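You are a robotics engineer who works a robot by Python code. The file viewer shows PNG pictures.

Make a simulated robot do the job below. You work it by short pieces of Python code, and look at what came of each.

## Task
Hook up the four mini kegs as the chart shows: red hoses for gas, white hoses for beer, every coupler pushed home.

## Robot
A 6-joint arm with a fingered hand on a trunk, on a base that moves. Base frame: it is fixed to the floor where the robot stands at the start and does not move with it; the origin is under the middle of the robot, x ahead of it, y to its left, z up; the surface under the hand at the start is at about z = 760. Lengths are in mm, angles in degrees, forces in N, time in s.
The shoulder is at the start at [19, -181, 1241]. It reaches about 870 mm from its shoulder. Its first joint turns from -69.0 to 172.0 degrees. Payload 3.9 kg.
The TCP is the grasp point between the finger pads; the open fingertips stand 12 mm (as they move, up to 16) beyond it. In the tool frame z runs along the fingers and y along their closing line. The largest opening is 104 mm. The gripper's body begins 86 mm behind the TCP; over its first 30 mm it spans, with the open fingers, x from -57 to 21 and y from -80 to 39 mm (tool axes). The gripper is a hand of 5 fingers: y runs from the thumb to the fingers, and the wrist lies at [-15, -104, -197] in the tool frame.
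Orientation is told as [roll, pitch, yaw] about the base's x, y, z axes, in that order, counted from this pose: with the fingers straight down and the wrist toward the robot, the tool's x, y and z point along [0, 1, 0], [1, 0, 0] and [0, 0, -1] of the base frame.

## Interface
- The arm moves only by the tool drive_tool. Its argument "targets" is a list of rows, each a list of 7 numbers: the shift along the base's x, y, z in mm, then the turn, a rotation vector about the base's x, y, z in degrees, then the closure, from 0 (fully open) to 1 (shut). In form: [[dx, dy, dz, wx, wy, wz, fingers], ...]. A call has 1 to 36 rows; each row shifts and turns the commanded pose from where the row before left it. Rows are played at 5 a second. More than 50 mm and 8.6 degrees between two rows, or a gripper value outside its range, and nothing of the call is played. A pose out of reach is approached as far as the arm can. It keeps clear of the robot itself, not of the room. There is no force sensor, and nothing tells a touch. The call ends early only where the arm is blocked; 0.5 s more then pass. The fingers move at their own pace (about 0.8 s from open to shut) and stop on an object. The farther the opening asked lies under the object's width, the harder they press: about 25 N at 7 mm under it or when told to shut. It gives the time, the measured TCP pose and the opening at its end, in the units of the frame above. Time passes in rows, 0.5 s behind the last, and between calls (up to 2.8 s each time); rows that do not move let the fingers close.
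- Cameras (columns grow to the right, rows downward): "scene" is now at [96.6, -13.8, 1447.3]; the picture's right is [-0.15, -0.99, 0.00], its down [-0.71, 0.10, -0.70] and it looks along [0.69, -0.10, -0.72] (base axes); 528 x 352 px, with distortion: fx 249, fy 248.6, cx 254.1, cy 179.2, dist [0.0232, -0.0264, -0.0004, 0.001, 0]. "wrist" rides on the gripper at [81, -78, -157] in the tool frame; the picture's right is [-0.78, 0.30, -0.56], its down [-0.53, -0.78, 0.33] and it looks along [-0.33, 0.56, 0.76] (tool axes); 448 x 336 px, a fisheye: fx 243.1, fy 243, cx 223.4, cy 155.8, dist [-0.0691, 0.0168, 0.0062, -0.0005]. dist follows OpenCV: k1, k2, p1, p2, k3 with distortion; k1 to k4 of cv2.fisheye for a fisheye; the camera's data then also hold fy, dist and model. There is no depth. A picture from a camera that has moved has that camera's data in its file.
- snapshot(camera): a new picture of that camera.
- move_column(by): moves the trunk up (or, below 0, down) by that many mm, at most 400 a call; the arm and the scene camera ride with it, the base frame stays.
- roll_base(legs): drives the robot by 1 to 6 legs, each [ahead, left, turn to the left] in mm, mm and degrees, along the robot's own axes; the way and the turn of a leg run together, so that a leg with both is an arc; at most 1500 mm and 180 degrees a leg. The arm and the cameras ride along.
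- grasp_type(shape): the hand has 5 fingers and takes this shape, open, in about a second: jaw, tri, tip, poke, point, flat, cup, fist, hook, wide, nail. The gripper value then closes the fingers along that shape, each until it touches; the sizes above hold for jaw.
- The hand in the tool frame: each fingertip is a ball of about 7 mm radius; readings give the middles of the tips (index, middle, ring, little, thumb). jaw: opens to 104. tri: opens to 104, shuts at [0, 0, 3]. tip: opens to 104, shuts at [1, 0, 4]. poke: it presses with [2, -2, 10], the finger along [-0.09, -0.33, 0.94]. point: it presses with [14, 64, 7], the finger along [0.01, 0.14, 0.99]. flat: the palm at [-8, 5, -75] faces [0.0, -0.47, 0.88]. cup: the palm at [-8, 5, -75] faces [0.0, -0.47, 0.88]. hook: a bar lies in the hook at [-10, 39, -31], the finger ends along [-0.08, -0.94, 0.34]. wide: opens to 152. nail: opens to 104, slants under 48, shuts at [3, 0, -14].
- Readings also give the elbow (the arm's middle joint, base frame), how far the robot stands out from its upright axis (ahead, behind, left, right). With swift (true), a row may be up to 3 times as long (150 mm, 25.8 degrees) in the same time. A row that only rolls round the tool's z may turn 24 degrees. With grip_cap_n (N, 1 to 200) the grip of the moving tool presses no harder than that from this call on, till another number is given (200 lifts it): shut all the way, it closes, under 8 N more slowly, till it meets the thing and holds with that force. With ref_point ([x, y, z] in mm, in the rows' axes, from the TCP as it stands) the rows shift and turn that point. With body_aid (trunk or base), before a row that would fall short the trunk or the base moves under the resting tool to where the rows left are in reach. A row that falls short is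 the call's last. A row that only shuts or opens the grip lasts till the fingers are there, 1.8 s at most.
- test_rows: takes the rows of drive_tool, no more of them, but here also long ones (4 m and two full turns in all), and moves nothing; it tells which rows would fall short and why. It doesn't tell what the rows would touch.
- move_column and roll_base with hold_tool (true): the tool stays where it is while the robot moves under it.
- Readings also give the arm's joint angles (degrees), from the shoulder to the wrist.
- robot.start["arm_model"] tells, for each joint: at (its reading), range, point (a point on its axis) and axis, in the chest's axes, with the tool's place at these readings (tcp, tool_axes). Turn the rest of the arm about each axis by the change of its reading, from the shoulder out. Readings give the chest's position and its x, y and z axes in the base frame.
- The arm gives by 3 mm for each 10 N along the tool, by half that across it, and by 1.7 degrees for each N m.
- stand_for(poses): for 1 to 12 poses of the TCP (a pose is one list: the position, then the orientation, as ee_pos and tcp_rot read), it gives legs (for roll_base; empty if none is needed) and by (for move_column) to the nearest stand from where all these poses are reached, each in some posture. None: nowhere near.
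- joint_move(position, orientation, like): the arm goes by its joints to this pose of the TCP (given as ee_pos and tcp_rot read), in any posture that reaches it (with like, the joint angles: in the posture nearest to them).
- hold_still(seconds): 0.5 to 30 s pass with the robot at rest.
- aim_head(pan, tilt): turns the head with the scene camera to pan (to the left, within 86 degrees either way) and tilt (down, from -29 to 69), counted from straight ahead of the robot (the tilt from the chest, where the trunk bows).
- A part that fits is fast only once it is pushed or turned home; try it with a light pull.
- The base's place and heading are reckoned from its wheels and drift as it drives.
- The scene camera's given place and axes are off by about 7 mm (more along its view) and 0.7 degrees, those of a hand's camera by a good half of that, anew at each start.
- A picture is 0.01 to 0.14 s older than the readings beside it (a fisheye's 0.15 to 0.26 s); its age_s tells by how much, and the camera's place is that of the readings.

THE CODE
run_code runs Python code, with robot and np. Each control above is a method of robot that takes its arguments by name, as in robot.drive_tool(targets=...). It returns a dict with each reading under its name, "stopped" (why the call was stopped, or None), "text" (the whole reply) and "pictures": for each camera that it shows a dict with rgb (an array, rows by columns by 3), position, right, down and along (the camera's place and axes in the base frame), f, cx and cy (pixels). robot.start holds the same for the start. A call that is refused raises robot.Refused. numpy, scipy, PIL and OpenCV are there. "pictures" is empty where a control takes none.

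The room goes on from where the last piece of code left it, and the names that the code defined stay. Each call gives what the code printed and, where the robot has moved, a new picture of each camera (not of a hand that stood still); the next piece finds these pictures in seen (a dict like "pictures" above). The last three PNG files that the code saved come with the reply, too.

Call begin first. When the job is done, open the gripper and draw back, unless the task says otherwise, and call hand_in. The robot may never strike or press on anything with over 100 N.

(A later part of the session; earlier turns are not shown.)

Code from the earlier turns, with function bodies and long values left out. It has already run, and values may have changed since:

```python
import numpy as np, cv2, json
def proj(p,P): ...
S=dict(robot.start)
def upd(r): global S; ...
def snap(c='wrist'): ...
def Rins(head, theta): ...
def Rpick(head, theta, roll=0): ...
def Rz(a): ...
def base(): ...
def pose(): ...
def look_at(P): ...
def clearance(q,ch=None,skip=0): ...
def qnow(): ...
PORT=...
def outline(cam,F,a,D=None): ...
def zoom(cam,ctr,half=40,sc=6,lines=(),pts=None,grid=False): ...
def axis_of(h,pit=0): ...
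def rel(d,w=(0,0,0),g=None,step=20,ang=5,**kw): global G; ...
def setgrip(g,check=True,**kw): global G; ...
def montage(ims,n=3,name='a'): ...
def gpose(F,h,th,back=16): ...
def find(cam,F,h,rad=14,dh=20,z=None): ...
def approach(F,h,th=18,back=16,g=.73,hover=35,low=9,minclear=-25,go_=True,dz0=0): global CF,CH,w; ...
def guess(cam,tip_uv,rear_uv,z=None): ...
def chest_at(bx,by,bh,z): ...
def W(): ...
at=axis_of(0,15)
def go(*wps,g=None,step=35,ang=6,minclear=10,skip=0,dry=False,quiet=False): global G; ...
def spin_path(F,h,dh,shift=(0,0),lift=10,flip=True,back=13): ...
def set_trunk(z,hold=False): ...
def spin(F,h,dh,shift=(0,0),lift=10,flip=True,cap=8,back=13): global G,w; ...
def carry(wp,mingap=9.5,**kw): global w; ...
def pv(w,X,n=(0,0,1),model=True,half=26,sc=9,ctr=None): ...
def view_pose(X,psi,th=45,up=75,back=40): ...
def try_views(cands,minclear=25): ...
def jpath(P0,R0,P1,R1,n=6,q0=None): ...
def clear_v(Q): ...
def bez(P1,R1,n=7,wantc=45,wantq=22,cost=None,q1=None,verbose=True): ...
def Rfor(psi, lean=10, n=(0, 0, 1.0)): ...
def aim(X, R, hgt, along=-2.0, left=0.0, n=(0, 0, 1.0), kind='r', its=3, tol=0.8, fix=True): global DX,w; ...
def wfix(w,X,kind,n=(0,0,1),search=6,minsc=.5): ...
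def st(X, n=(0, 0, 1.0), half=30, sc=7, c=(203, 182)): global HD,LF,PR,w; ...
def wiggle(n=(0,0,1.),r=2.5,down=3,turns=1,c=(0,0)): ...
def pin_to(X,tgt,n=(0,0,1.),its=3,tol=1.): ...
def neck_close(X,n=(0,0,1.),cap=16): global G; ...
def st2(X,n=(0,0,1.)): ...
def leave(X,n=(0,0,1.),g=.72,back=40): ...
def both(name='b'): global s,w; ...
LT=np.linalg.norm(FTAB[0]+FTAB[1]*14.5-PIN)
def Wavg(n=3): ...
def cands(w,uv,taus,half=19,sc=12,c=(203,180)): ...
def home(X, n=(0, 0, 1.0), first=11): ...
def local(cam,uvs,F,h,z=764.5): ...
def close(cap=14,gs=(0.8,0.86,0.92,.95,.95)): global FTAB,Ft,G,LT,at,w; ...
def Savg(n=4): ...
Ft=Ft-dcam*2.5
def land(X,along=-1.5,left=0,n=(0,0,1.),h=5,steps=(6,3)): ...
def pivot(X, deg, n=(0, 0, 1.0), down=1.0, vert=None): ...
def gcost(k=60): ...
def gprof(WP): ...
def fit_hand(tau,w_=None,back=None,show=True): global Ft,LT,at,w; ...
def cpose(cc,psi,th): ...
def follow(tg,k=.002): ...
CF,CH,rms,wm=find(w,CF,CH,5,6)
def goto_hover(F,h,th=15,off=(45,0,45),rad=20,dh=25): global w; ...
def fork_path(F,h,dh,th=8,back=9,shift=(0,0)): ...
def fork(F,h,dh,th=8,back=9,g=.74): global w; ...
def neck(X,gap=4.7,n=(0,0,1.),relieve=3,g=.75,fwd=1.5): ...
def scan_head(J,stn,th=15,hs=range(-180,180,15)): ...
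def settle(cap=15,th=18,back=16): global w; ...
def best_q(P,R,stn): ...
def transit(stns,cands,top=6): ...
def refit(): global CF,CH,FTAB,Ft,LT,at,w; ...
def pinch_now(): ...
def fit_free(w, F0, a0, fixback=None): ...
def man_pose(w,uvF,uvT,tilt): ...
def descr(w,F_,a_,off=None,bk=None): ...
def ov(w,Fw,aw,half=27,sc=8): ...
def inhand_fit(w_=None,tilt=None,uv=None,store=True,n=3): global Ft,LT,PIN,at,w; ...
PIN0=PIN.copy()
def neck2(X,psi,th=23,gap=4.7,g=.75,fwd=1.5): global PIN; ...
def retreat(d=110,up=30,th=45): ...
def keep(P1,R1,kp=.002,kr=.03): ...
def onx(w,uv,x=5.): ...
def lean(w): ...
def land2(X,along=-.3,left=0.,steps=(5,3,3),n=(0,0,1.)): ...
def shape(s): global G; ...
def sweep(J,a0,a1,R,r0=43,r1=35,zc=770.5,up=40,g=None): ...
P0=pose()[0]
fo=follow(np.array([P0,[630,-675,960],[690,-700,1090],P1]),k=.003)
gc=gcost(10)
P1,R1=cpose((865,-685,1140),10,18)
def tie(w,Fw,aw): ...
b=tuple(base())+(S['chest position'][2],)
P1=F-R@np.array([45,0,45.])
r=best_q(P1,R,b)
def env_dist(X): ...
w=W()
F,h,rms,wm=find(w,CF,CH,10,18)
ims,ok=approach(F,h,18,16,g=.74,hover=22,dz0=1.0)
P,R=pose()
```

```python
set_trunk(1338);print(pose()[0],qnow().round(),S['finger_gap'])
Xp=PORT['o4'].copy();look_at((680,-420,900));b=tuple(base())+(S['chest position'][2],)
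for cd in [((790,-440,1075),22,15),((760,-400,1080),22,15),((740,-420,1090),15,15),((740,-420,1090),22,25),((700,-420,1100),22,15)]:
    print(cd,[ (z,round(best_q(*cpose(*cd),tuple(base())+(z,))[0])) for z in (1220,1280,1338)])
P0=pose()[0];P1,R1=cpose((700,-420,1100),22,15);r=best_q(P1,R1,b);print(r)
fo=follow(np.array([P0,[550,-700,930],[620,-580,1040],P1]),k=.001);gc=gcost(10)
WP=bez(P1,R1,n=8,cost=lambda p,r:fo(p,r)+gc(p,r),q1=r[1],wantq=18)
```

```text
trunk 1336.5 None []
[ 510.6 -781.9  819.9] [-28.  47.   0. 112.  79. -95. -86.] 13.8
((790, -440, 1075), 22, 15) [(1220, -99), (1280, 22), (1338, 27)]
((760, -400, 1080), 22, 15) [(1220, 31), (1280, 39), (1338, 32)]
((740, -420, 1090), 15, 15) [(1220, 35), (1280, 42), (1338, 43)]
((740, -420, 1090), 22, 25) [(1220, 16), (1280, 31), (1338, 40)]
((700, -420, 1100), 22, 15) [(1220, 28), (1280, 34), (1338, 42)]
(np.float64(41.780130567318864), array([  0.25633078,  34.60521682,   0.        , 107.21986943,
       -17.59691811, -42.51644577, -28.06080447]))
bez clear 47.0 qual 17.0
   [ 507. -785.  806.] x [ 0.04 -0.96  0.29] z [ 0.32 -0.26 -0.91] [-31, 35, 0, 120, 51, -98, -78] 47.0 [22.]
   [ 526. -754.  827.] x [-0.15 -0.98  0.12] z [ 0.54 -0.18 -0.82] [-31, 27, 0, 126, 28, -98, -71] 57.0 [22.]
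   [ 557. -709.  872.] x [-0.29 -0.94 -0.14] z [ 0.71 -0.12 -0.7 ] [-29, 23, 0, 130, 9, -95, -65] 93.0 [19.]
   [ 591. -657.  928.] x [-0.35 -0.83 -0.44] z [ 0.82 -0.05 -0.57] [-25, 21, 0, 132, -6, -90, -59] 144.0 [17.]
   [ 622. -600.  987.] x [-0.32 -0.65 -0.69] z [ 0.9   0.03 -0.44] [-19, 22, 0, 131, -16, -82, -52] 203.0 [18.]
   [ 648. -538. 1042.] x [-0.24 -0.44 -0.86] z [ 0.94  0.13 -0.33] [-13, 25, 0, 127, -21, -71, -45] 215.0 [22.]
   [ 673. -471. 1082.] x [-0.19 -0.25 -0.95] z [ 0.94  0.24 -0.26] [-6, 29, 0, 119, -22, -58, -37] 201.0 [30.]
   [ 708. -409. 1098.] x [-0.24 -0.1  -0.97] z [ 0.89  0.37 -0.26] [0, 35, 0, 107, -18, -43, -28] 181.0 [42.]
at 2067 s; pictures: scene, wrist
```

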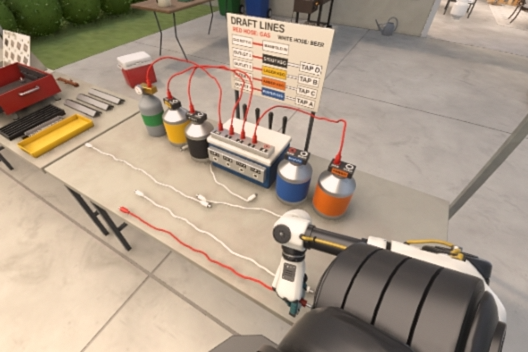

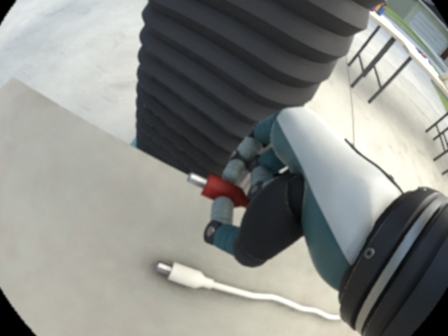

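```python
P1,R1=cpose((780,-435,1080),22,15);r=best_q(P1,R1,b);print(r)
fo=follow(np.array([P0,[590,-720,920],[680,-600,1030],P1]),k=.002)
WP=bez(P1,R1,n=8,cost=lambda p,r:fo(p,r)+gc(p,r),q1=r[1],wantq=18)
pc=go(*WP,dry=True,skip=3)
if pc['ok']:
    ims=[];sc=[]
    for i in range(0,8,2):
        ims+=carry(WP[i:i+2]);sc.append(snap('scene')['rgb'])
        if S['finger_gap']<9.5: break
    montage(ims,4);montage(sc,2,'b')
```

```text
(np.float64(29.192835012858843), array([ -4.87024217,  48.3206625 ,   0.        ,  95.04776386,
       -19.73583707, -29.19283501,  -9.65420354]))
bez clear 96.0 qual 17.0
   [ 576. -733.  876.] x [ 0.06 -0.96  0.26] z [ 0.5  -0.2  -0.85] [-26, 50, 0, 125, 55, -101, -72] 110.0 [19.]
   [ 623. -679.  934.] x [-0.11 -0.99  0.01] z [ 0.74 -0.09 -0.67] [-24, 51, 0, 131, 36, -100, -60] 154.0 [18.]
   [ 659. -631.  983.] x [-0.21 -0.93 -0.31] z [ 0.86 -0.02 -0.52] [-22, 52, 0, 132, 20, -94, -51] 196.0 [17.]
   [ 691. -585. 1021.] x [-0.23 -0.78 -0.58] z [ 0.91  0.04 -0.4 ] [-20, 53, 0, 129, 8, -85, -42] 173.0 [20.]
   [ 722. -540. 1048.] x [-0.2  -0.6  -0.78] z [ 0.94  0.1  -0.32] [-18, 52, 0, 122, -2, -72, -35] 149.0 [27.]
   [ 750. -499. 1064.] x [-0.17 -0.42 -0.89] z [ 0.95  0.18 -0.26] [-15, 52, 0, 114, -10, -58, -27] 129.0 [33.]
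   [ 773. -460. 1072.] x [-0.18 -0.25 -0.95] z [ 0.93  0.27 -0.24] [-10, 50, 0, 105, -15, -43, -19] 116.0 [34.]
   [ 788. -424. 1078.] x [-0.24 -0.1  -0.97] z [ 0.89  0.37 -0.26] [-5, 48, 0, 95, -20, -29, -10] 109.0 [29.]
go 28 {'ok': True, 'margin': 12, 'clear': (80, 'table', 3), 'dq': 7, 'q': [-6, 50, 0, 95, -21, -29, -6]}
    every row is in reach
[ 576. -733.  876.] 13.8 [[3.5, 13.5, -15.1], [1.8, -13.3, -15.3]]
[ 623. -678.  935.] 13.3 [[5.9, 14.7, -14.0], [2.6, -12.6, -16.9]]
[ 661. -631.  985.] 12.9 [[5.9, 14.7, -14.0], [2.4, -12.9, -15.9]]
[ 690. -584. 1020.] 13.2 [[2.8, 12.9, -14.0], [4.0, -12.9, -16.2]]
[ 721. -540. 1046.] 13.2 [[2.9, 14.0, -13.6], [2.1, -14.0, -15.3]]
[ 748. -497. 1065.] 13.2 [[2.9, 14.0, -13.6], [2.1, -14.0, -15.3]]
[ 773. -460. 1072.] 3.8 [[2.7, 10.3, -12.6], [3.7, -10.4, -14.9]]
grip is going
at 2088 s; pictures: scene, wrist, a.png, b.png
```

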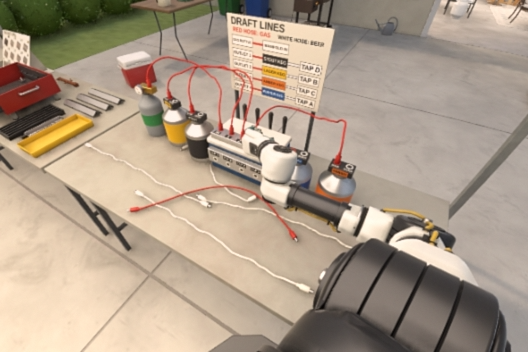

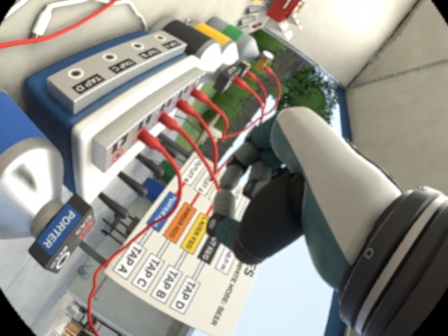

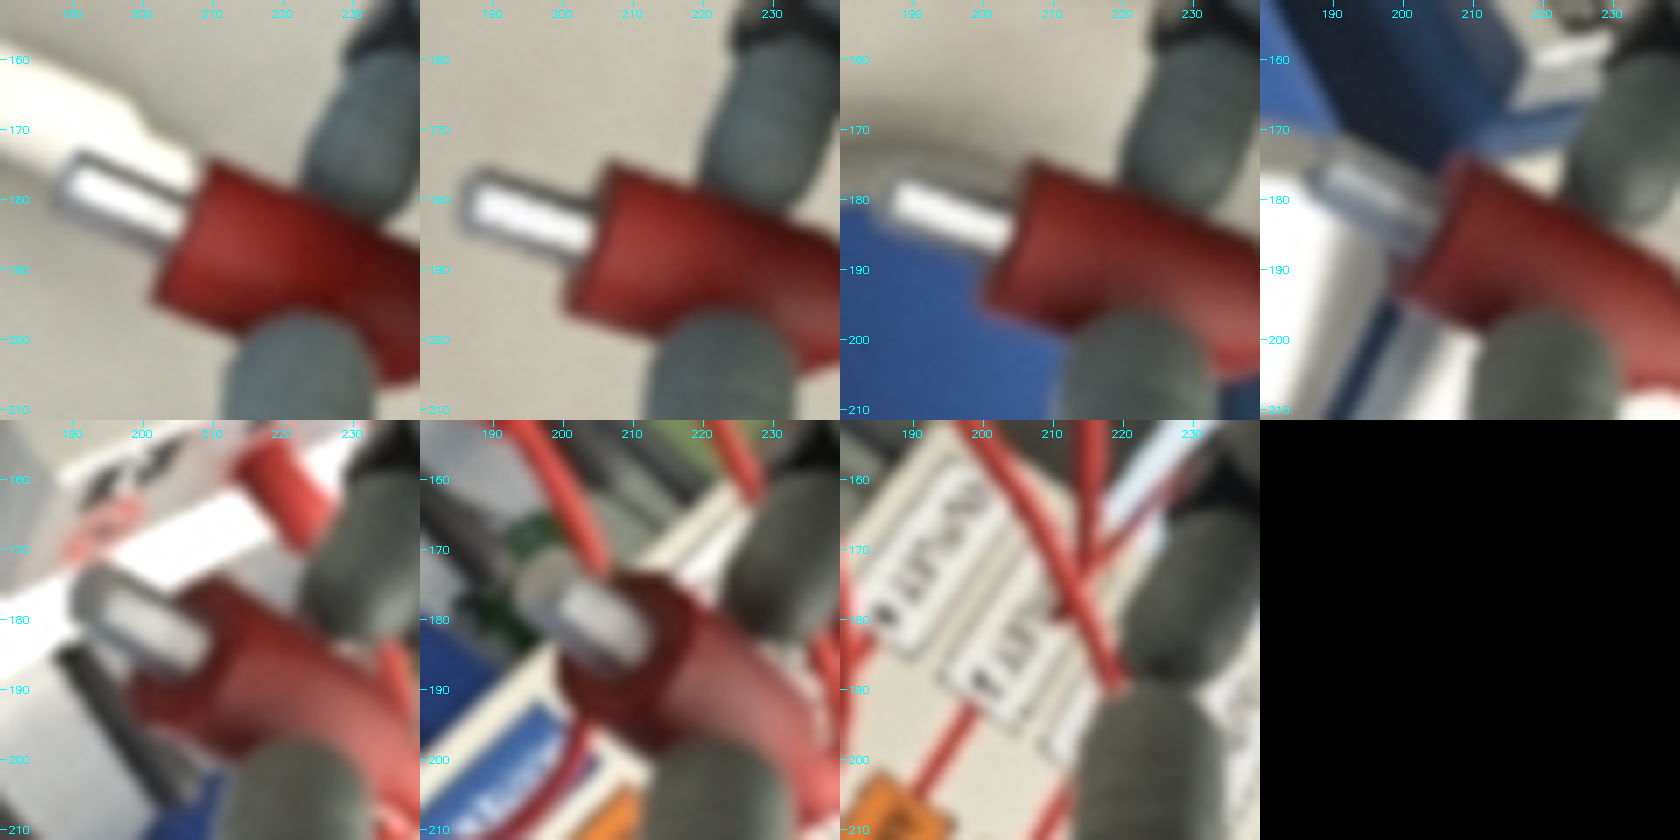

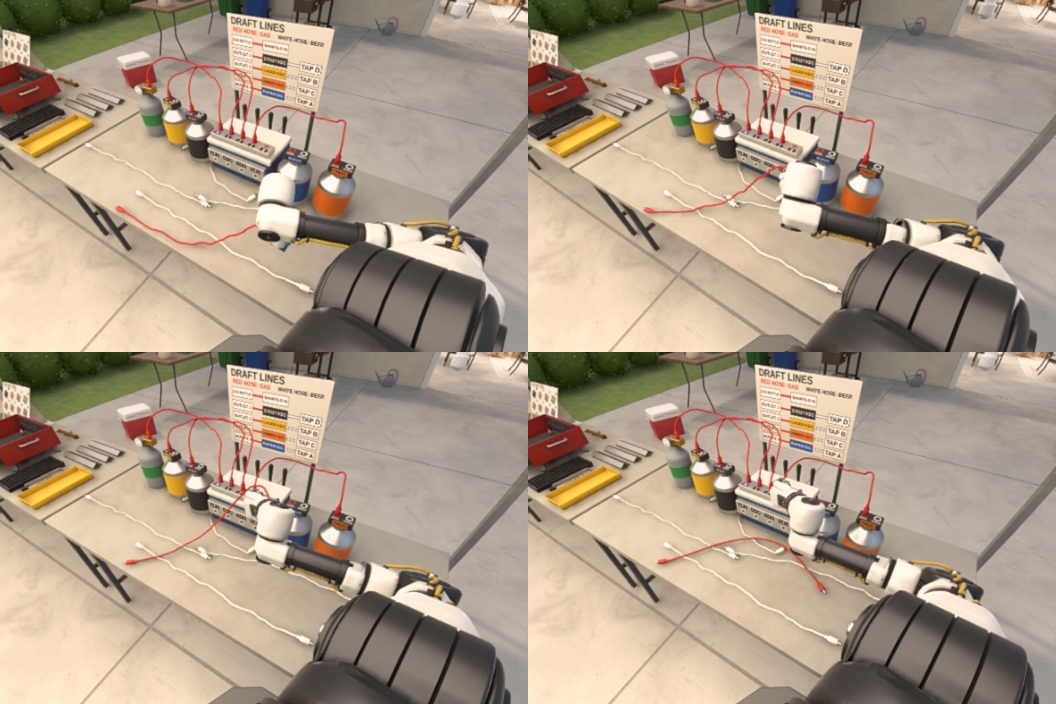

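```python
setgrip(.74);upd(robot.hold_still(seconds=1))
p0=cpose((700,-400,1120),22,45);r=best_q(*p0,b);WP=bez(*p0,n=3,wantc=60,q1=r[1],verbose=False);go(*WP,quiet=True)
s=Savg(3);SS=s;w=W()
montage([zoom(s,(215,215),110,6)],1)
```

```text
bez clear 123.0 qual 33.0
at 2093 s; pictures: scene, wrist, a.png
```

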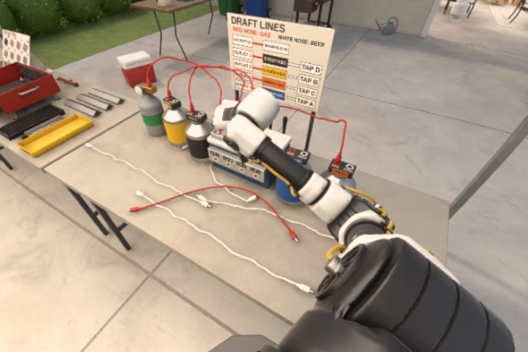

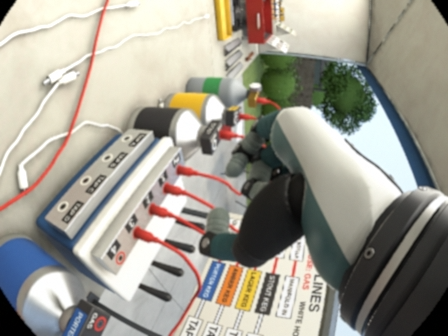

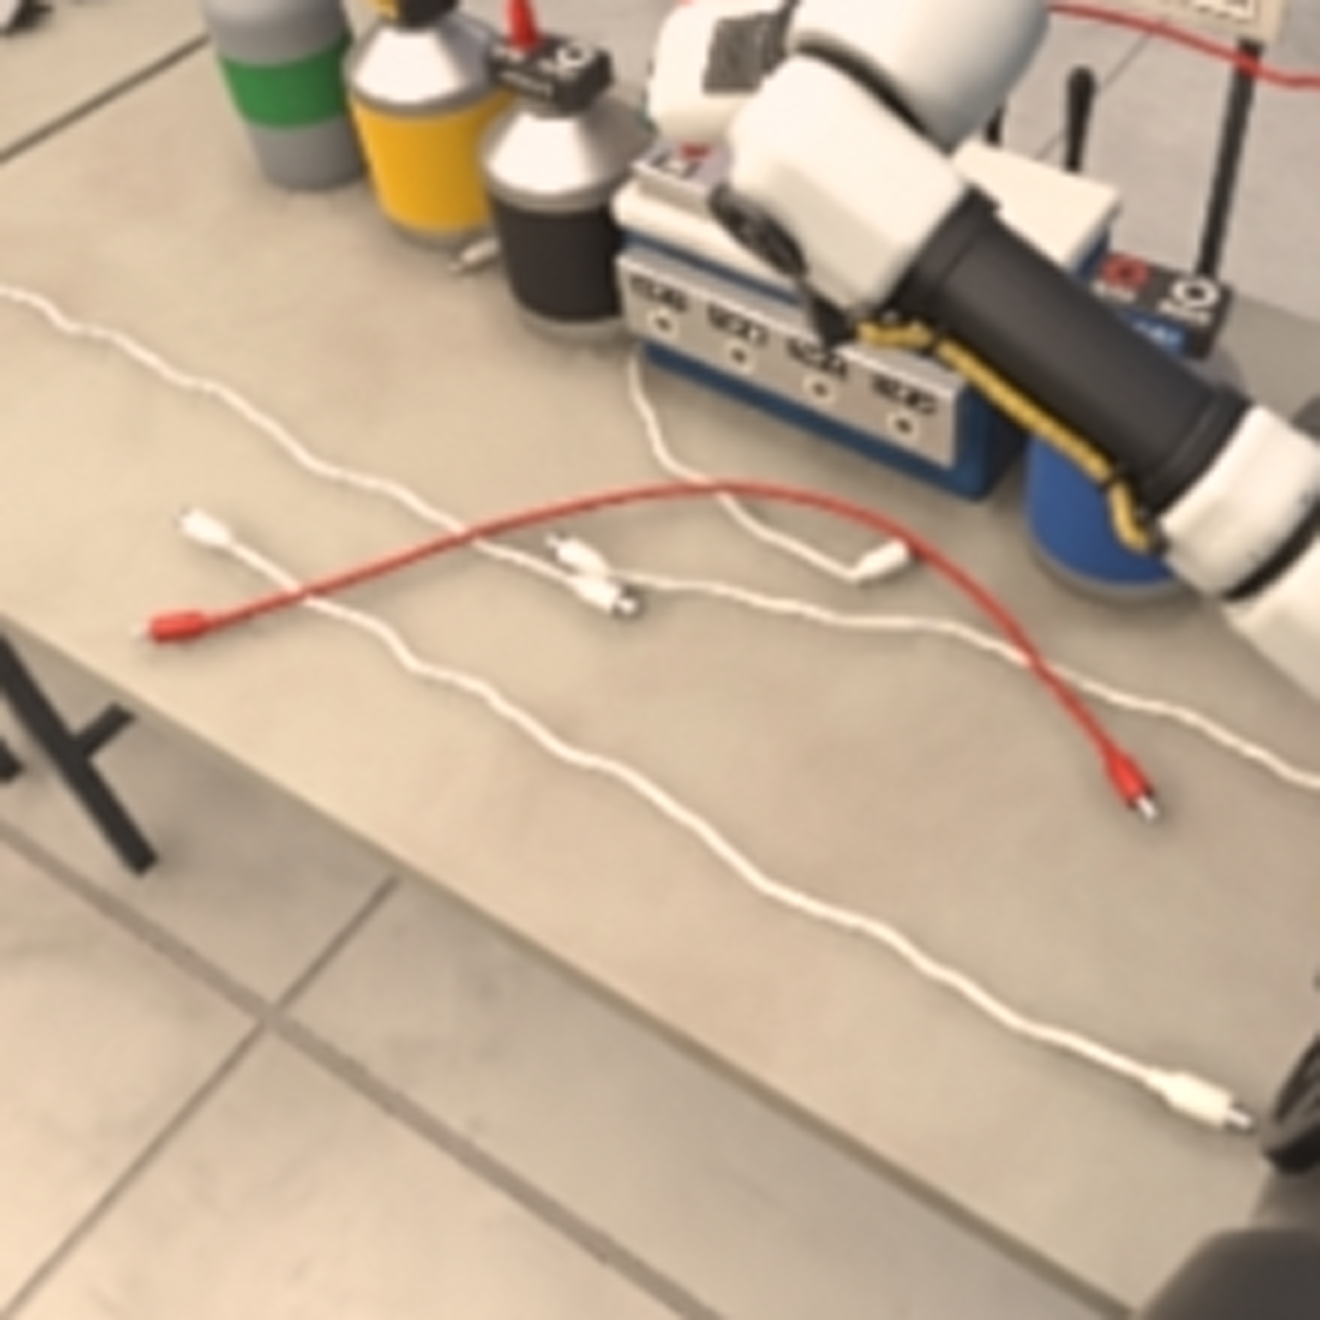

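```python
F,h=guess(SS,(105+1152/6-.5,105+815/6-.5),(105+1112/6-.5,105+755/6-.5));print(F,h)
for z in (1280,1338): print(z,scan_head(F-axis_of(h)*38,tuple(base())+(z,),18,range(-140,-85,10)))
PIN=PIN0.copy()
R=Rpick(h,17);P1=F-R@np.array([45,0,45.]);r=best_q(P1,R,b);print(r)
WP=bez(P1,R,n=6,wantc=50,q1=r[1])
```

```text
[ 699.6612985  -646.85243197  769.5       ] -117.2613881239788
1280 [(-140, 27), (-130, 29), (-120, 19)]
1338 []
(-99, None)
Traceback (most recent call last):
  File "code359", line 5, in <module>
    WP=bez(P1,R,n=6,wantc=50,q1=r[1])
  File "code141", line 13, in bez
    qs=[q for q in ik(P1,R1) if np.sign(q[5])==np.sign(q0[5])];assert qs,'no ik'
                                                                      ^^
AssertionError: no ik
at 2093 s; pictures: none, as the robot has not moved
```

```python
for st_ in [tuple(base())+(z,) for z in (1200,1240,1280)]+[(200,-840,75,1280),(210,-800,70,1280),(210,-800,70,1240),(200,-760,65,1280),(200,-900,80,1260)]:
    o=[]
    for th in (10,18):
        Pg,Rg=gpose(F,h,th,16);r=best_q(Pg,Rg,st_);r2=best_q(Pg+[0,0,40],Rg,st_)
        o.append((th,round(r[0]),round(r2[0]),None if r[1] is None else clearance(r[1],chest_at(*st_),skip=9)))
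    o.append(round(best_q(*cpose(Xp+[0,0,25],20,18),st_[:3]+(1220,))[0]));print(np.round(st_),o)
```

```text
[ 168. -868.   84. 1200.] [(10, 21, 12, (2, 'amber', 12)), (18, 22, 21, (-12, 'porter', 12)), 23]
[ 168. -868.   84. 1240.] [(10, 29, 22, (2, 'amber', 12)), (18, 20, 21, (-12, 'porter', 12)), 23]
[ 168. -868.   84. 1280.] [(10, 30, 30, (2, 'amber', 12)), (18, 15, 19, (-12, 'porter', 12)), 23]
[ 200 -840   75 1280] [(10, 25, 25, (2, 'amber', 12)), (18, 18, 15, (-12, 'porter', 12)), 31]
[ 210 -800   70 1280] [(10, 23, 23, (2, 'amber', 12)), (18, 16, 13, (-12, 'porter', 12)), 34]
[ 210 -800   70 1240] [(10, 23, 24, (2, 'amber', 12)), (18, 14, 13, (-12, 'porter', 12)), 34]
[ 200 -760   65 1280] [(10, 20, 18, (2, 'amber', 12)), (18, 13, 10, (-12, 'porter', 12)), 35]
[ 200 -900   80 1260] [(10, 26, 25, (2, 'amber', 12)), (18, 18, 16, (-12, 'porter', 12)), 29]
at 2093 s; pictures: none, as the robot has not moved
```

```python
for z in (1220,1280,1338):
    st_=tuple(base())+(z,);wps=spin_path(F,h,-5,(-75,-70),10,True,13)
    print(z,[round(best_q(*p,st_)[0]) for p in wps],best_q(*wps[0],st_)[1])
    print(scan_head(F-axis_of(h)*38,st_,5))
```

```text
1220 [14, 13, 5] [-7.40224324e+00  3.42854747e+01  0.00000000e+00  1.01814666e+02
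  4.50291012e-02 -1.05780838e+02  1.12928332e+02]
[(-120, 9), (-105, 18), (-90, 16), (60, 11), (75, 20), (90, 31), (105, 27)]
1280 [24, 23, 15] [ -5.18274678  27.06393036   0.          88.4020996   -7.37530762
 -95.6515309  110.87877424]
[(-180, 10), (-165, 8), (-150, 14), (-135, 20), (-120, 25), (-105, 26), (-90, 15), (30, 9), (45, 14), (60, 21), (75, 30), (90, 39), (105, 43), (120, 37), (135, 30), (150, 24), (165, 18)]
1338 [35, 33, 25] [ -1.78345139  22.14444408   0.          73.5449045  -12.54857688
 -84.92917222 111.6356794 ]
[(-180, 29), (-165, 28), (-150, 29), (-135, 32), (-120, 17), (15, 14), (30, 20), (45, 25), (60, 32), (75, 40), (90, 49), (105, 51), (120, 44), (135, 36), (150, 30), (165, 28)]
at 2093 s; pictures: none, as the robot has not moved
```

```python
Pg,Rg=gpose(F+[-85,-70,0],h-8,18,16);st_=tuple(base())+(1280,);r=best_q(Pg,Rg,st_);print(r[0],clearance(r[1],chest_at(*st_),skip=9))
R=Rpick(h+180,0);P1=F-R@np.array([35,0,45.]);r=best_q(P1,R,b);WP=bez(P1,R,n=7,wantc=50,q1=r[1],verbose=False);go(*WP,step=35,ang=7,quiet=True)
w=W();F,h,rms,wm=find(w,F,h,22,15);print(F,h,rms,wm);ims=[zoom(w,proj(w,F)[0],45,5,outline(w,F,axis_of(h)))]
if rms<.5 and wm>.6:
    F,h=spin(F,h,-8,(-85,-70),lift=12,flip=True,cap=10)
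    rel(-axis_of(h+180)*25,step=20);w=W();F,h,rms,wm=find(w,F,h,18,20);print(F,h,rms,wm);ims.append(zoom(w,proj(w,F)[0],45,5,outline(w,F,axis_of(h))))
montage(ims,2)
```

```text
25.92277201018213 (25, 'table', 9)
bez clear 58.0 qual 22.0
[ 704.16264961 -655.93193524  769.5       ] -116.37050791624537 0.27275034294856454 1.0
  gap 12.7
go 7 {'ok': True, 'margin': 18, 'clear': (11, 'table', 2), 'dq': 3, 'q': [-18, 17, 0, 95, -15, -97, 122]}
[ 612.86318486 -724.24598323  769.5       ] -114.010495315098 0.28498574927637116 1.0
at 2114 s; pictures: scene, wrist, a.png
```

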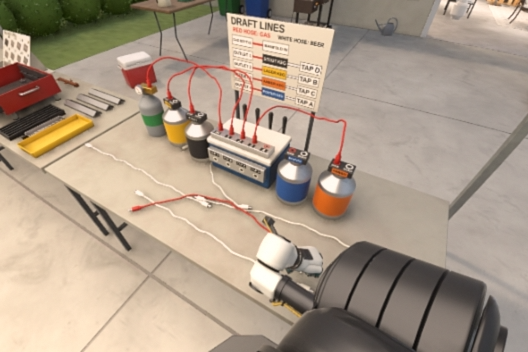

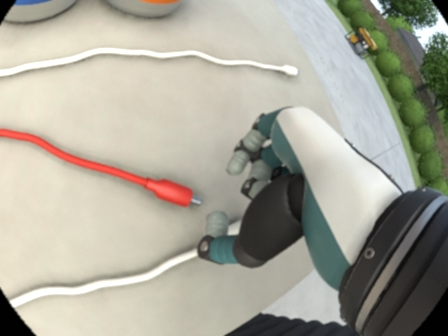

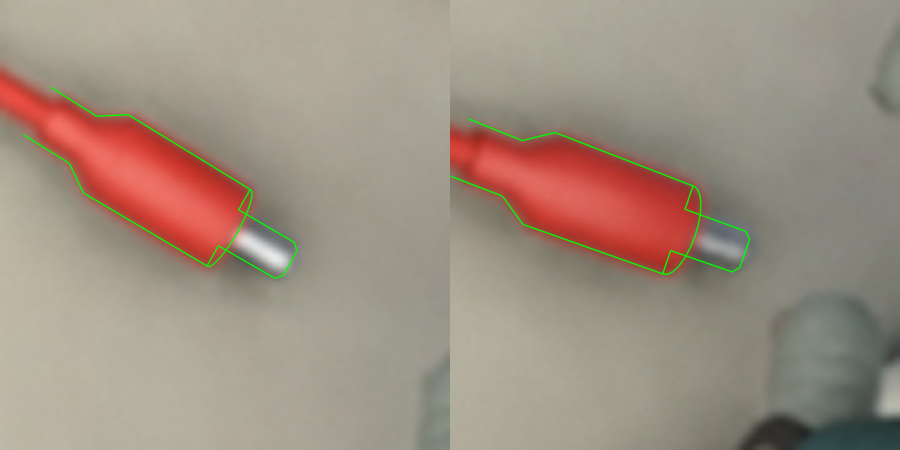

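```python
rel([0,30,60],step=30);set_trunk(1295);b=tuple(base())+(S['chest position'][2],)
R=Rpick(h,17);P1=F-R@np.array([40,0,45.]);r=best_q(P1,R,b);print(r)
WP=bez(P1,R,n=10,wantc=60,q1=r[1],verbose=False);go(*WP,step=35,ang=7)
w=W();F,h,rms,wm=find(w,F,h,15,12);print(F,h,rms,wm)
ims,ok=approach(F,h,18,16,g=.74,hover=30,dz0=.5);print(ok)
if ok: close(20);ims.append(refit())
montage(ims,4)
```

```text
trunk 1295.7 None []
(np.float64(27.76504902154848), array([-10.3156296 ,  57.14994553,   0.        ,  83.69589419,
        98.24423959, -84.6136578 , -79.23214898]))
bez clear 47.0 qual 6.0
go 34 {'ok': True, 'margin': 5, 'clear': (46, 'table', 2), 'dq': 7, 'q': [-11, 58, 0, 83, 99, -84, -80]}
[ 613.37818827 -723.15388993  769.5       ] -112.56242875909399 0.2651354686153575 1.0
go 2 {'ok': True, 'margin': 33, 'clear': (29, 'table', 2), 'dq': 3, 'q': [-18, 59, 0, 87, 101, -80, -81]}
  fit [ 613.9 -722.4  769.5] -111.1 0.27 0.72 [ 616.4 -709.5  785. ]
  fit [ 613.2 -723.6  769.5] -110.2 0.3 0.75 [ 617.8 -710.7  763.5]
  down [ 612.2 -722.7  769.5] -112.7 0.26 rest [-0.6 -0.3 -0.6] [-0.2  0.4 -2.6]
True
  closed [18.5  0.2 -9.2] [ 0.952 -0.036  0.304] 0.28 L 30.8 [[2.4, 11.7, -14.3], [2.6, -14.1, -15.5]] 11.6
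  refit [18.5  0.2 -9.2] [ 0.951 -0.046  0.304] 0.26 L 30.8 11.6
at 2133 s; pictures: scene, wrist, a.png
```

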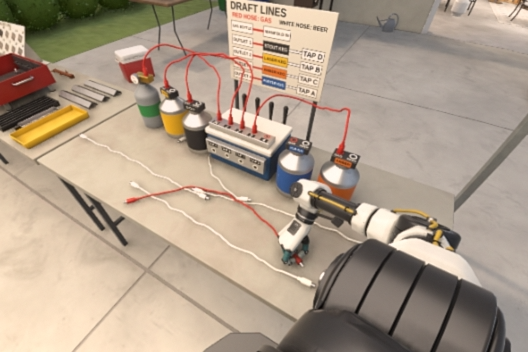

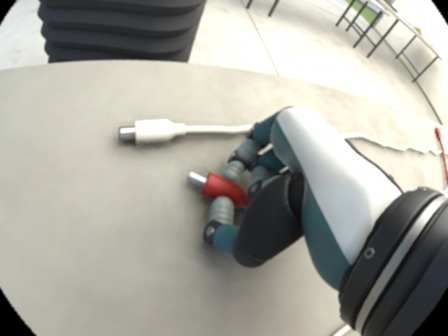

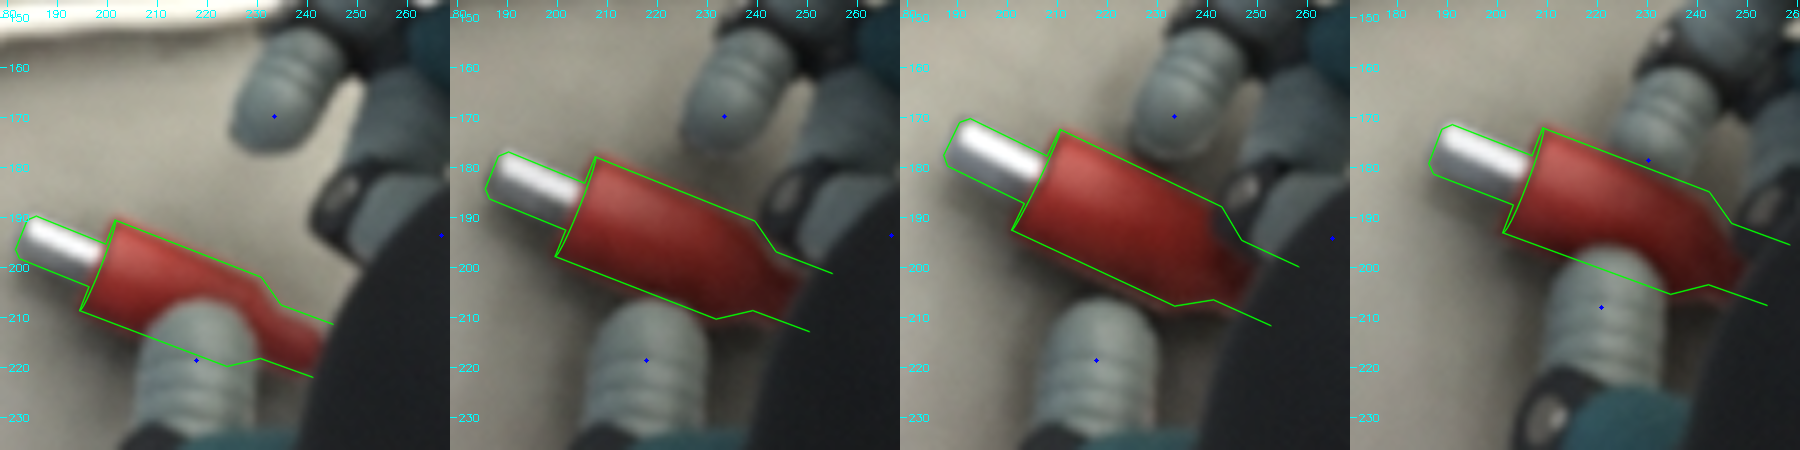

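```python
def gcost2(k=60,m=.25,z0=830,pit=12):
    p_=np.radians(pit);nt=np.array([-np.sin(p_),0,np.cos(p_)])
    def c(p,r):
        gn=-(r@nt)[:,2];return k*(np.maximum(gn+m,0)**2*np.clip((p[:,2]-z0)/120,0,1.2)).sum()
    return c
def prof(WP,pit=12):
    p_=np.radians(pit);nt=np.array([-np.sin(p_),0,np.cos(p_)]);print('n.down',[round(float(-(r@nt)[2]),2) for p,r in WP])
rel([0,0,20],step=8);set_trunk(1338);b=tuple(base())+(S['chest position'][2],);print(pose()[0],S['finger_gap'],qnow().round())
for cd in [(c,psi,th) for c in [(740,-430,1080),(700,-450,1080),(700,-520,1050)] for psi in (0,10,20) for th in (-8,0)]:
    r=best_q(*cpose(*cd),b);print(cd,round(r[0]),None if r[1] is None else r[1].round())
```

```text
trunk 1336.3 None []
[ 620.  -709.8  817.1] 11.4 [-17.  57.   0.  86.  98. -83. -83.]
((740, -430, 1080), 0, -8) 43 [  7.  25.   0.  82. -75. -43.   3.]
((740, -430, 1080), 0, 0) 45 [  7.  25.   0.  86. -61. -45.  -5.]
((740, -430, 1080), 10, -8) 35 [  1.  32.   0.  85. -74. -35.  10.]
((740, -430, 1080), 10, 0) 37 [  2.  31.   0.  90. -57. -37.  -2.]
((740, -430, 1080), 20, -8) 27 [ -4.  40.   0.  86. -80. -27.  25.]
((740, -430, 1080), 20, 0) 27 [ -4.  39.   0.  91. -58. -27.   7.]
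((700, -450, 1080), 0, -8) 46 [  2.  22.   0.  89. -76. -46.  -1.]
((700, -450, 1080), 0, 0) 48 [  3.  21.   0.  94. -63. -48.  -9.]
((700, -450, 1080), 10, -8) 38 [ -4.  28.   0.  93. -74. -38.   5.]
((700, -450, 1080), 10, 0) 40 [ -3.  27.   0.  98. -58. -40.  -6.]
((700, -450, 1080), 20, -8) 31 [ -9.  37.   0.  94. -76. -31.  17.]
((700, -450, 1080), 20, 0) 32 [ -9.  36.   0.  99. -57. -32.   2.]
((700, -520, 1050), 0, -8) 51 [-12.  27.   0.  96. -77. -51.   9.]
((700, -520, 1050), 0, 0) 48 [-12.  27.   0. 101. -65. -52.   2.]
((700, -520, 1050), 10, -8) 45 [-18.  35.   0.  98. -78. -45.  18.]
((700, -520, 1050), 10, 0) 45 [-19.  35.   0. 103. -64. -45.  11.]
((700, -520, 1050), 20, -8) 39 [-25.  45.   0.  98. -82. -41.  33.]
((700, -520, 1050), 20, 0) 37 [-26.  47.   0. 103. -68. -40.  26.]
at 2135 s; pictures: scene, wrist
```

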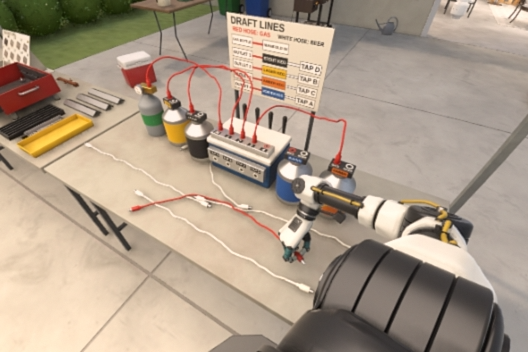

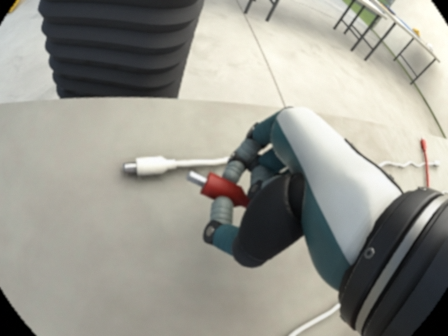

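```python
P0=pose()[0];P1,R1=cpose((745,-480,1060),10,-6);r=best_q(P1,R1,b);print(r)
fo=follow(np.array([P0,[660,-660,900],[710,-570,1000],P1]),k=.0015);gc=gcost2(60)
WP=bez(P1,R1,n=12,cost=lambda p,r:fo(p,r)+gc(p,r),q1=r[1],wantq=18);prof(WP)
```

```text
(np.float64(39.286580650854106), array([ -9.5709879 ,  37.47743843,   0.        ,  90.45757222,
       -71.91551058, -39.28658065,  17.25596636]))
bez clear 42.0 qual 28.0
   [ 613. -711.  822.] x [-0.26 -0.93  0.27] z [ 0.09 -0.3  -0.95] [-19, 56, 0, 97, 85, -83, -77] 65.0 [29.]
   [ 612. -709.  818.] x [-0.24 -0.95  0.2 ] z [ 0.28 -0.26 -0.92] [-23, 53, 0, 105, 70, -82, -71] 58.0 [31.]
   [ 615. -704.  814.] x [-0.26 -0.96  0.09] z [ 0.44 -0.2  -0.88] [-26, 49, 0, 111, 54, -79, -67] 48.0 [35.]
   [ 624. -698.  815.] x [-0.29 -0.96 -0.06] z [ 0.58 -0.13 -0.8 ] [-29, 44, 0, 115, 37, -76, -62] 42.0 [34.]
   [ 636. -694.  823.] x [-0.31 -0.92 -0.22] z [ 0.71 -0.07 -0.7 ] [-32, 39, 0, 116, 19, -72, -57] 44.0 [33.]
   [ 651. -690.  839.] x [-0.31 -0.87 -0.39] z [ 0.82 -0.04 -0.57] [-34, 33, 0, 116, 2, -68, -51] 55.0 [33.]
   [ 665. -682.  860.] x [-0.27 -0.79 -0.55] z [ 0.91 -0.01 -0.42] [-35, 29, 0, 115, -15, -63, -44] 72.0 [34.]
   [ 674. -666.  885.] x [-0.19 -0.7  -0.69] z [ 0.96  0.01 -0.28] [-34, 26, 0, 112, -31, -58, -36] 94.0 [37.]
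   [ 682. -637.  911.] x [-0.09 -0.59 -0.8 ] z [ 0.99  0.05 -0.15] [-32, 25, 0, 108, -45, -53, -27] 117.0 [39.]
   [ 692. -593.  942.] x [ 0.   -0.44 -0.9 ] z [ 0.99  0.1  -0.04] [-27, 26, 0, 103, -57, -48, -15] 121.0 [44.]
   [ 713. -535.  986.] x [ 0.07 -0.24 -0.97] z [0.99 0.14 0.04] [-20, 30, 0, 97, -66, -43, 0] 131.0 [43.]
   [ 754. -470. 1063.] x [ 0.1   0.02 -0.99] z [0.98 0.18 0.1 ] [-10, 37, 0, 90, -72, -39, 17] 119.0 [39.]
n.down [0.98, 0.95, 0.88, 0.77, 0.64, 0.47, 0.3, 0.13, -0.02, -0.14, -0.24, -0.31]
at 2135 s; pictures: none, as the robot has not moved
```

```python
def gcost3(k=60,m=.2,pit=12):
    p_=np.radians(pit);nt=np.array([-np.sin(p_),0,np.cos(p_)]);a_=np.array([np.cos(p_),0,np.sin(p_)])
    def c(p,r):
        gn=-(r@nt)[:,2];dn=-(r@a_)[:,2];load=np.clip((p[:,2]-790)/250,0,.8)+np.maximum(dn,0)*1.2
        return k*((np.maximum(gn+m,0)*load)**2).sum()
    return c
def prof(WP,pit=12):
    p_=np.radians(pit);nt=np.array([-np.sin(p_),0,np.cos(p_)]);a_=np.array([np.cos(p_),0,np.sin(p_)])
    print('n.down,a.down',[(round(float(-(r@nt)[2]),2),round(float(-(r@a_)[2]),2)) for p,r in WP])
gc=gcost3(250)
WP=bez(P1,R1,n=12,cost=lambda p,r:fo(p,r)+gc(p,r),q1=r[1],wantq=18);prof(WP)
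```

```text
bez clear 39.0 qual 17.0
   [ 613. -713.  808.] x [-0.1  -0.95  0.28] z [ 0.15 -0.29 -0.94] [-15, 49, 0, 94, 76, -93, -85] 51.0 [27.]
   [ 623. -704.  805.] x [-0.02 -0.96  0.27] z [ 0.39 -0.26 -0.88] [-13, 41, 0, 99, 54, -99, -87] 43.0 [21.]
   [ 636. -695.  811.] x [-0.05 -0.97  0.25] z [ 0.6  -0.23 -0.77] [-12, 33, 0, 102, 32, -102, -87] 39.0 [18.]
   [ 647. -692.  824.] x [-0.14 -0.97  0.21] z [ 0.76 -0.25 -0.6 ] [-12, 25, 0, 102, 11, -103, -85] 43.0 [17.]
   [ 655. -692.  842.] x [-0.25 -0.96  0.13] z [ 0.87 -0.28 -0.41] [-12, 19, 0, 101, -9, -101, -82] 52.0 [19.]
   [ 661. -689.  864.] x [-0.31 -0.95 -0.01] z [ 0.93 -0.3  -0.21] [-12, 14, 0, 98, -26, -96, -77] 65.0 [24.]
   [ 666. -678.  889.] x [-0.3  -0.94 -0.18] z [ 0.95 -0.3  -0.01] [-12, 11, 0, 96, -42, -90, -69] 77.0 [30.]
   [ 673. -655.  913.] x [-0.2  -0.9  -0.38] z [ 0.95 -0.27  0.14] [-12, 10, 0, 93, -55, -82, -58] 95.0 [35.]
   [ 685. -622.  937.] x [-0.04 -0.81 -0.59] z [ 0.95 -0.21  0.24] [-12, 12, 0, 90, -65, -72, -45] 117.0 [40.]
   [ 705. -579.  964.] x [ 0.13 -0.62 -0.77] z [ 0.95 -0.14  0.27] [-12, 17, 0, 89, -72, -62, -28] 115.0 [45.]
   [ 731. -528. 1001.] x [ 0.2  -0.33 -0.92] z [ 0.98 -0.02  0.22] [-11, 25, 0, 89, -74, -51, -7] 109.0 [51.]
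   [ 754. -470. 1063.] x [ 0.1   0.02 -0.99] z [0.98 0.18 0.1 ] [-10, 37, 0, 90, -72, -39, 17] 119.0 [39.]
n.down,a.down [(0.98, -0.08), (0.92, -0.08), (0.8, -0.09), (0.63, -0.08), (0.43, -0.04), (0.2, 0.05), (-0.02, 0.18), (-0.22, 0.34), (-0.35, 0.52), (-0.42, 0.7), (-0.4, 0.86), (-0.31, 0.95)]
at 2135 s; pictures: none, as the robot has not moved
```

```python
import io,contextlib
def carry2(wp,maxflop=-6,mingap=8.5):
    global w
    ims=[]
    for i,x in enumerate(wp):
        go(x,step=16,ang=4,quiet=True,skip=3);w=W()
        with contextlib.redirect_stdout(io.StringIO()):
            try: im=inhand_fit(w)
            except Exception as e: im=zoom(w,(207,181),27,8)
        pit=np.degrees(np.arcsin(at[2]));yaw=np.degrees(np.arctan2(at[1],at[0]))
        ims.append(cv2.resize(im,(300,300),interpolation=cv2.INTER_AREA));print(i,w['P'].round(),'gap',S['finger_gap'],'pitch %.0f yaw %.0f'%(pit,yaw))
        if S['finger_gap']<mingap or pit<maxflop: print('stop: grip is going');break
    return ims
ims=carry2(WP);montage(ims,6)
```

```text
0 [ 612. -714.  807.] gap 11.4 pitch 17 yaw 2
1 [ 622. -705.  806.] gap 11.3 pitch 15 yaw 1
2 [ 636. -694.  812.] gap 11.3 pitch 14 yaw 0
3 [ 644. -693.  823.] gap 11.4 pitch 15 yaw -1
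4 [ 656. -693.  840.] gap 11.3 pitch 15 yaw 1
5 [ 659. -688.  864.] gap 11.3 pitch 15 yaw 0
6 [ 667. -679.  889.] gap 11.3 pitch 12 yaw -0
7 [ 673. -655.  912.] gap 11.3 pitch 12 yaw -2
8 [ 687. -621.  939.] gap 10.9 pitch 11 yaw -2
9 [ 704. -580.  963.] gap 10.9 pitch 17 yaw 3
10 [ 731. -528. 1002.] gap 10.5 pitch 11 yaw -1
11 [ 757. -475. 1066.] gap 9.8 pitch 17 yaw -0
at 2158 s; pictures: scene, wrist, a.png
```

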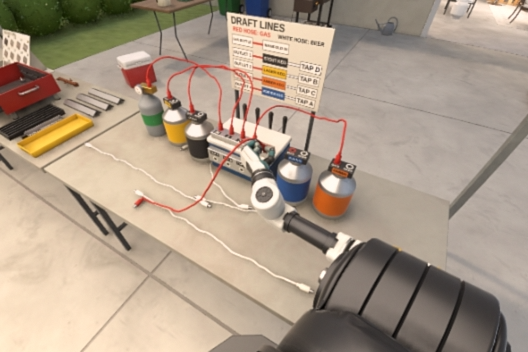

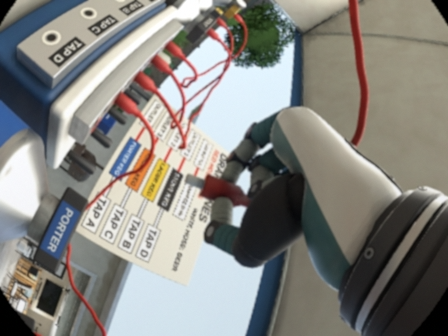

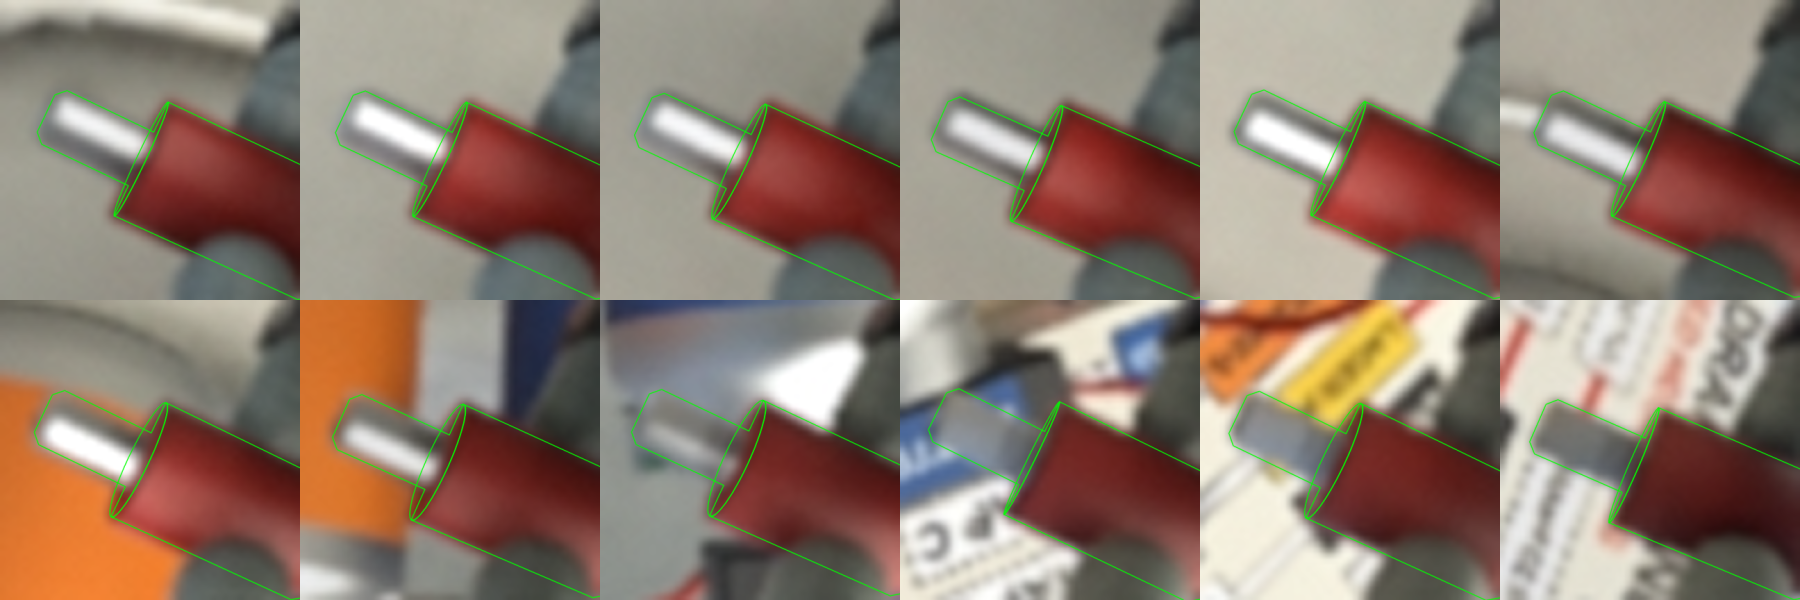

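```python
ims=carry2([cpose((775,-430,1065),15,3),cpose((805,-410,1055),18,10)])
set_trunk(1230,hold=True);print(qnow().round())
ims+=carry2([cpose((845,-403,1035),20,14),cpose(Xp+[0,0,72],20,17)])
w=Wavg(3);w2=wfix(w,Xp,'r');DX=w2['P']-w['P'];print(qnow().round())
montage(ims,4);montage([inhand_fit(w),zoom(w,(207,181),27,8,(),None,True)],2,'b');lean(w)
```

```text
0 [ 788. -426. 1066.] gap 9.1 pitch 24 yaw -5
1 [ 820. -402. 1055.] gap 9.1 pitch 23 yaw -4
trunk 1231.0 None []
[  3.  55.   0.  98. -15. -37. -13.]
0 [ 858. -396. 1035.] gap 9.1 pitch 22 yaw -7
1 [ 888. -395. 1016.] gap 9.1 pitch 21 yaw -7
   wrist ring [137.3 154.7] 0.75 [ 1.1 -0.8  1. ]
[  9.  55.   0.  83.   4. -26. -28.]
   tilt 4.2   Ft [18.1 -3.  -8.4] yaw -7.2 pitch 20.7 tip [31.6 -4.7 -3.2] off [ 0.1  0.4 -0.3] back 16.9
   theta 17  tip points: fwd 3.7 left -6.7 deg
at 2170 s; pictures: scene, wrist, a.png, b.png
```

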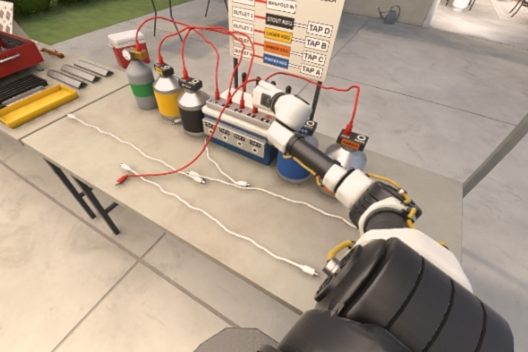

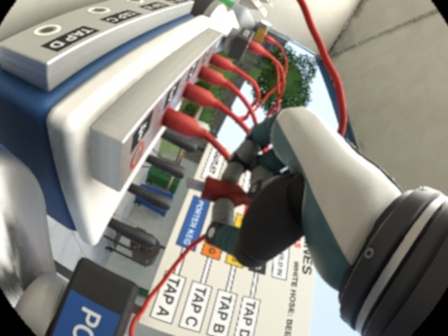

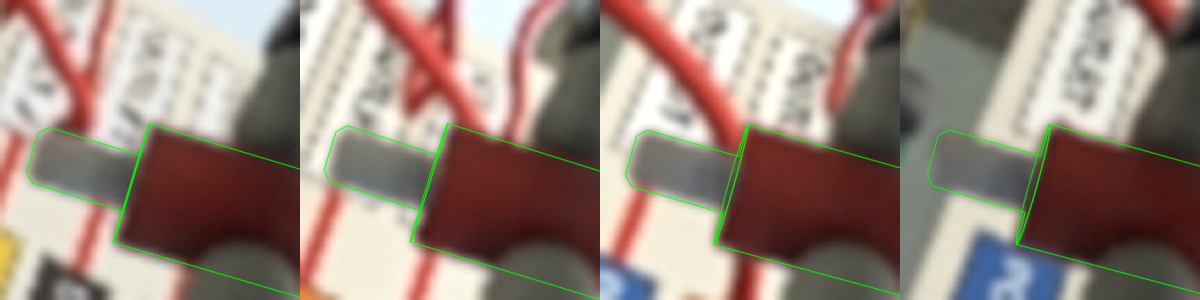

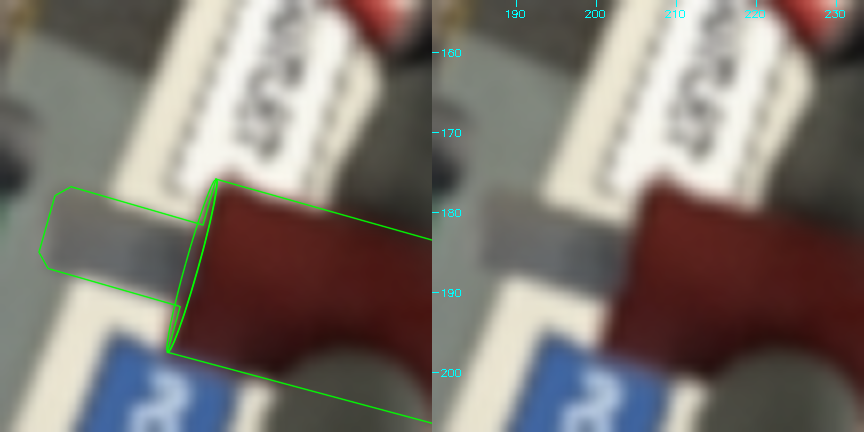

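```python
def retilt(t):
    global Ft,at,PIN,LT
    Fw=w['P']+w['R']@Ft;aw=w['R']@at;uvF=proj(w,Fw)[0];uvT=proj(w,Fw+aw*10)[0]
    Fw,aw=man_pose(w,uvF,uvT,t);q=tie(w,Fw,aw);descr(w,*q);Ft,at=q[:2];PIN=Ft-at*q[3];LT=q[3]+14.5
retilt(-4);lean(w)
R=Rins(20,23)@Rz(2)
aim(Xp,R,16,along=0,fix=False,its=1);upd(robot.hold_still(seconds=1));ims2=[inhand_fit()];retilt(-4);lean(w);w2=wfix(w,Xp,'r')
ims2.append(zoom(w,(207,181),27,8,(),None,True))
im=aim(Xp,pose()[1],6,along=0,fix=False,its=1);ims2.append(inhand_fit());retilt(-4);lean(w)
st(Xp);montage(ims2,3,'b');montage([im,pv(w,Xp,model=False,sc=8)],2)
```

```text
Ft [17.3 -2.  -6.4] yaw -3.8 pitch 28.2 tip [30.1 -2.8  0.5] off [ 0.2  0.4 -0.3] back 16.8
   theta 17  tip points: fwd 11.2 left -3.2 deg
   tip err fwd -5.6 left 1.0 up -24.7
   tip err fwd 2.6 left 0.4 up -3.2
   tilt 0.8   Ft [18.  -2.6 -7.4] yaw -5.9 pitch 23.7 tip [31.2 -4.  -1.6] off [ 0.1  0.3 -0.2] back 17.0
   Ft [17.5 -2.  -6.2] yaw -3.8 pitch 28.2 tip [30.3 -2.9  0.6] off [ 0.1  0.3 -0.2] back 17.1
   theta 23  tip points: fwd 5.1 left -1.8 deg
   wrist ring [162.7 174.7] 0.6 [ 0.5 -0.6 -0.1]
   tip err fwd 2.5 left 0.5 up -13.1
   tip err fwd -0.7 left -0.3 up 0.7
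   tilt 1.0   Ft [18.2 -2.8 -7.2] yaw -5.8 pitch 23.4 tip [31.4 -4.1 -1.5] off [ 0.   0.2 -0. ] back 17.3
   Ft [17.7 -2.1 -6. ] yaw -3.6 pitch 28.0 tip [30.4 -2.9  0.8] off [ 0.   0.2 -0.1] back 17.3
   theta 23  tip points: fwd 5.0 left -1.5 deg
pinch fwd,left,up [-1.8  1.1 36.8] | model tip [0.9 0.3 5.1] gap 9.1 idx [3.3, 11.9, -13.2] th [1.4, -13.8, -14.9]
at 2177 s; pictures: scene, wrist, b.png, a.png
```

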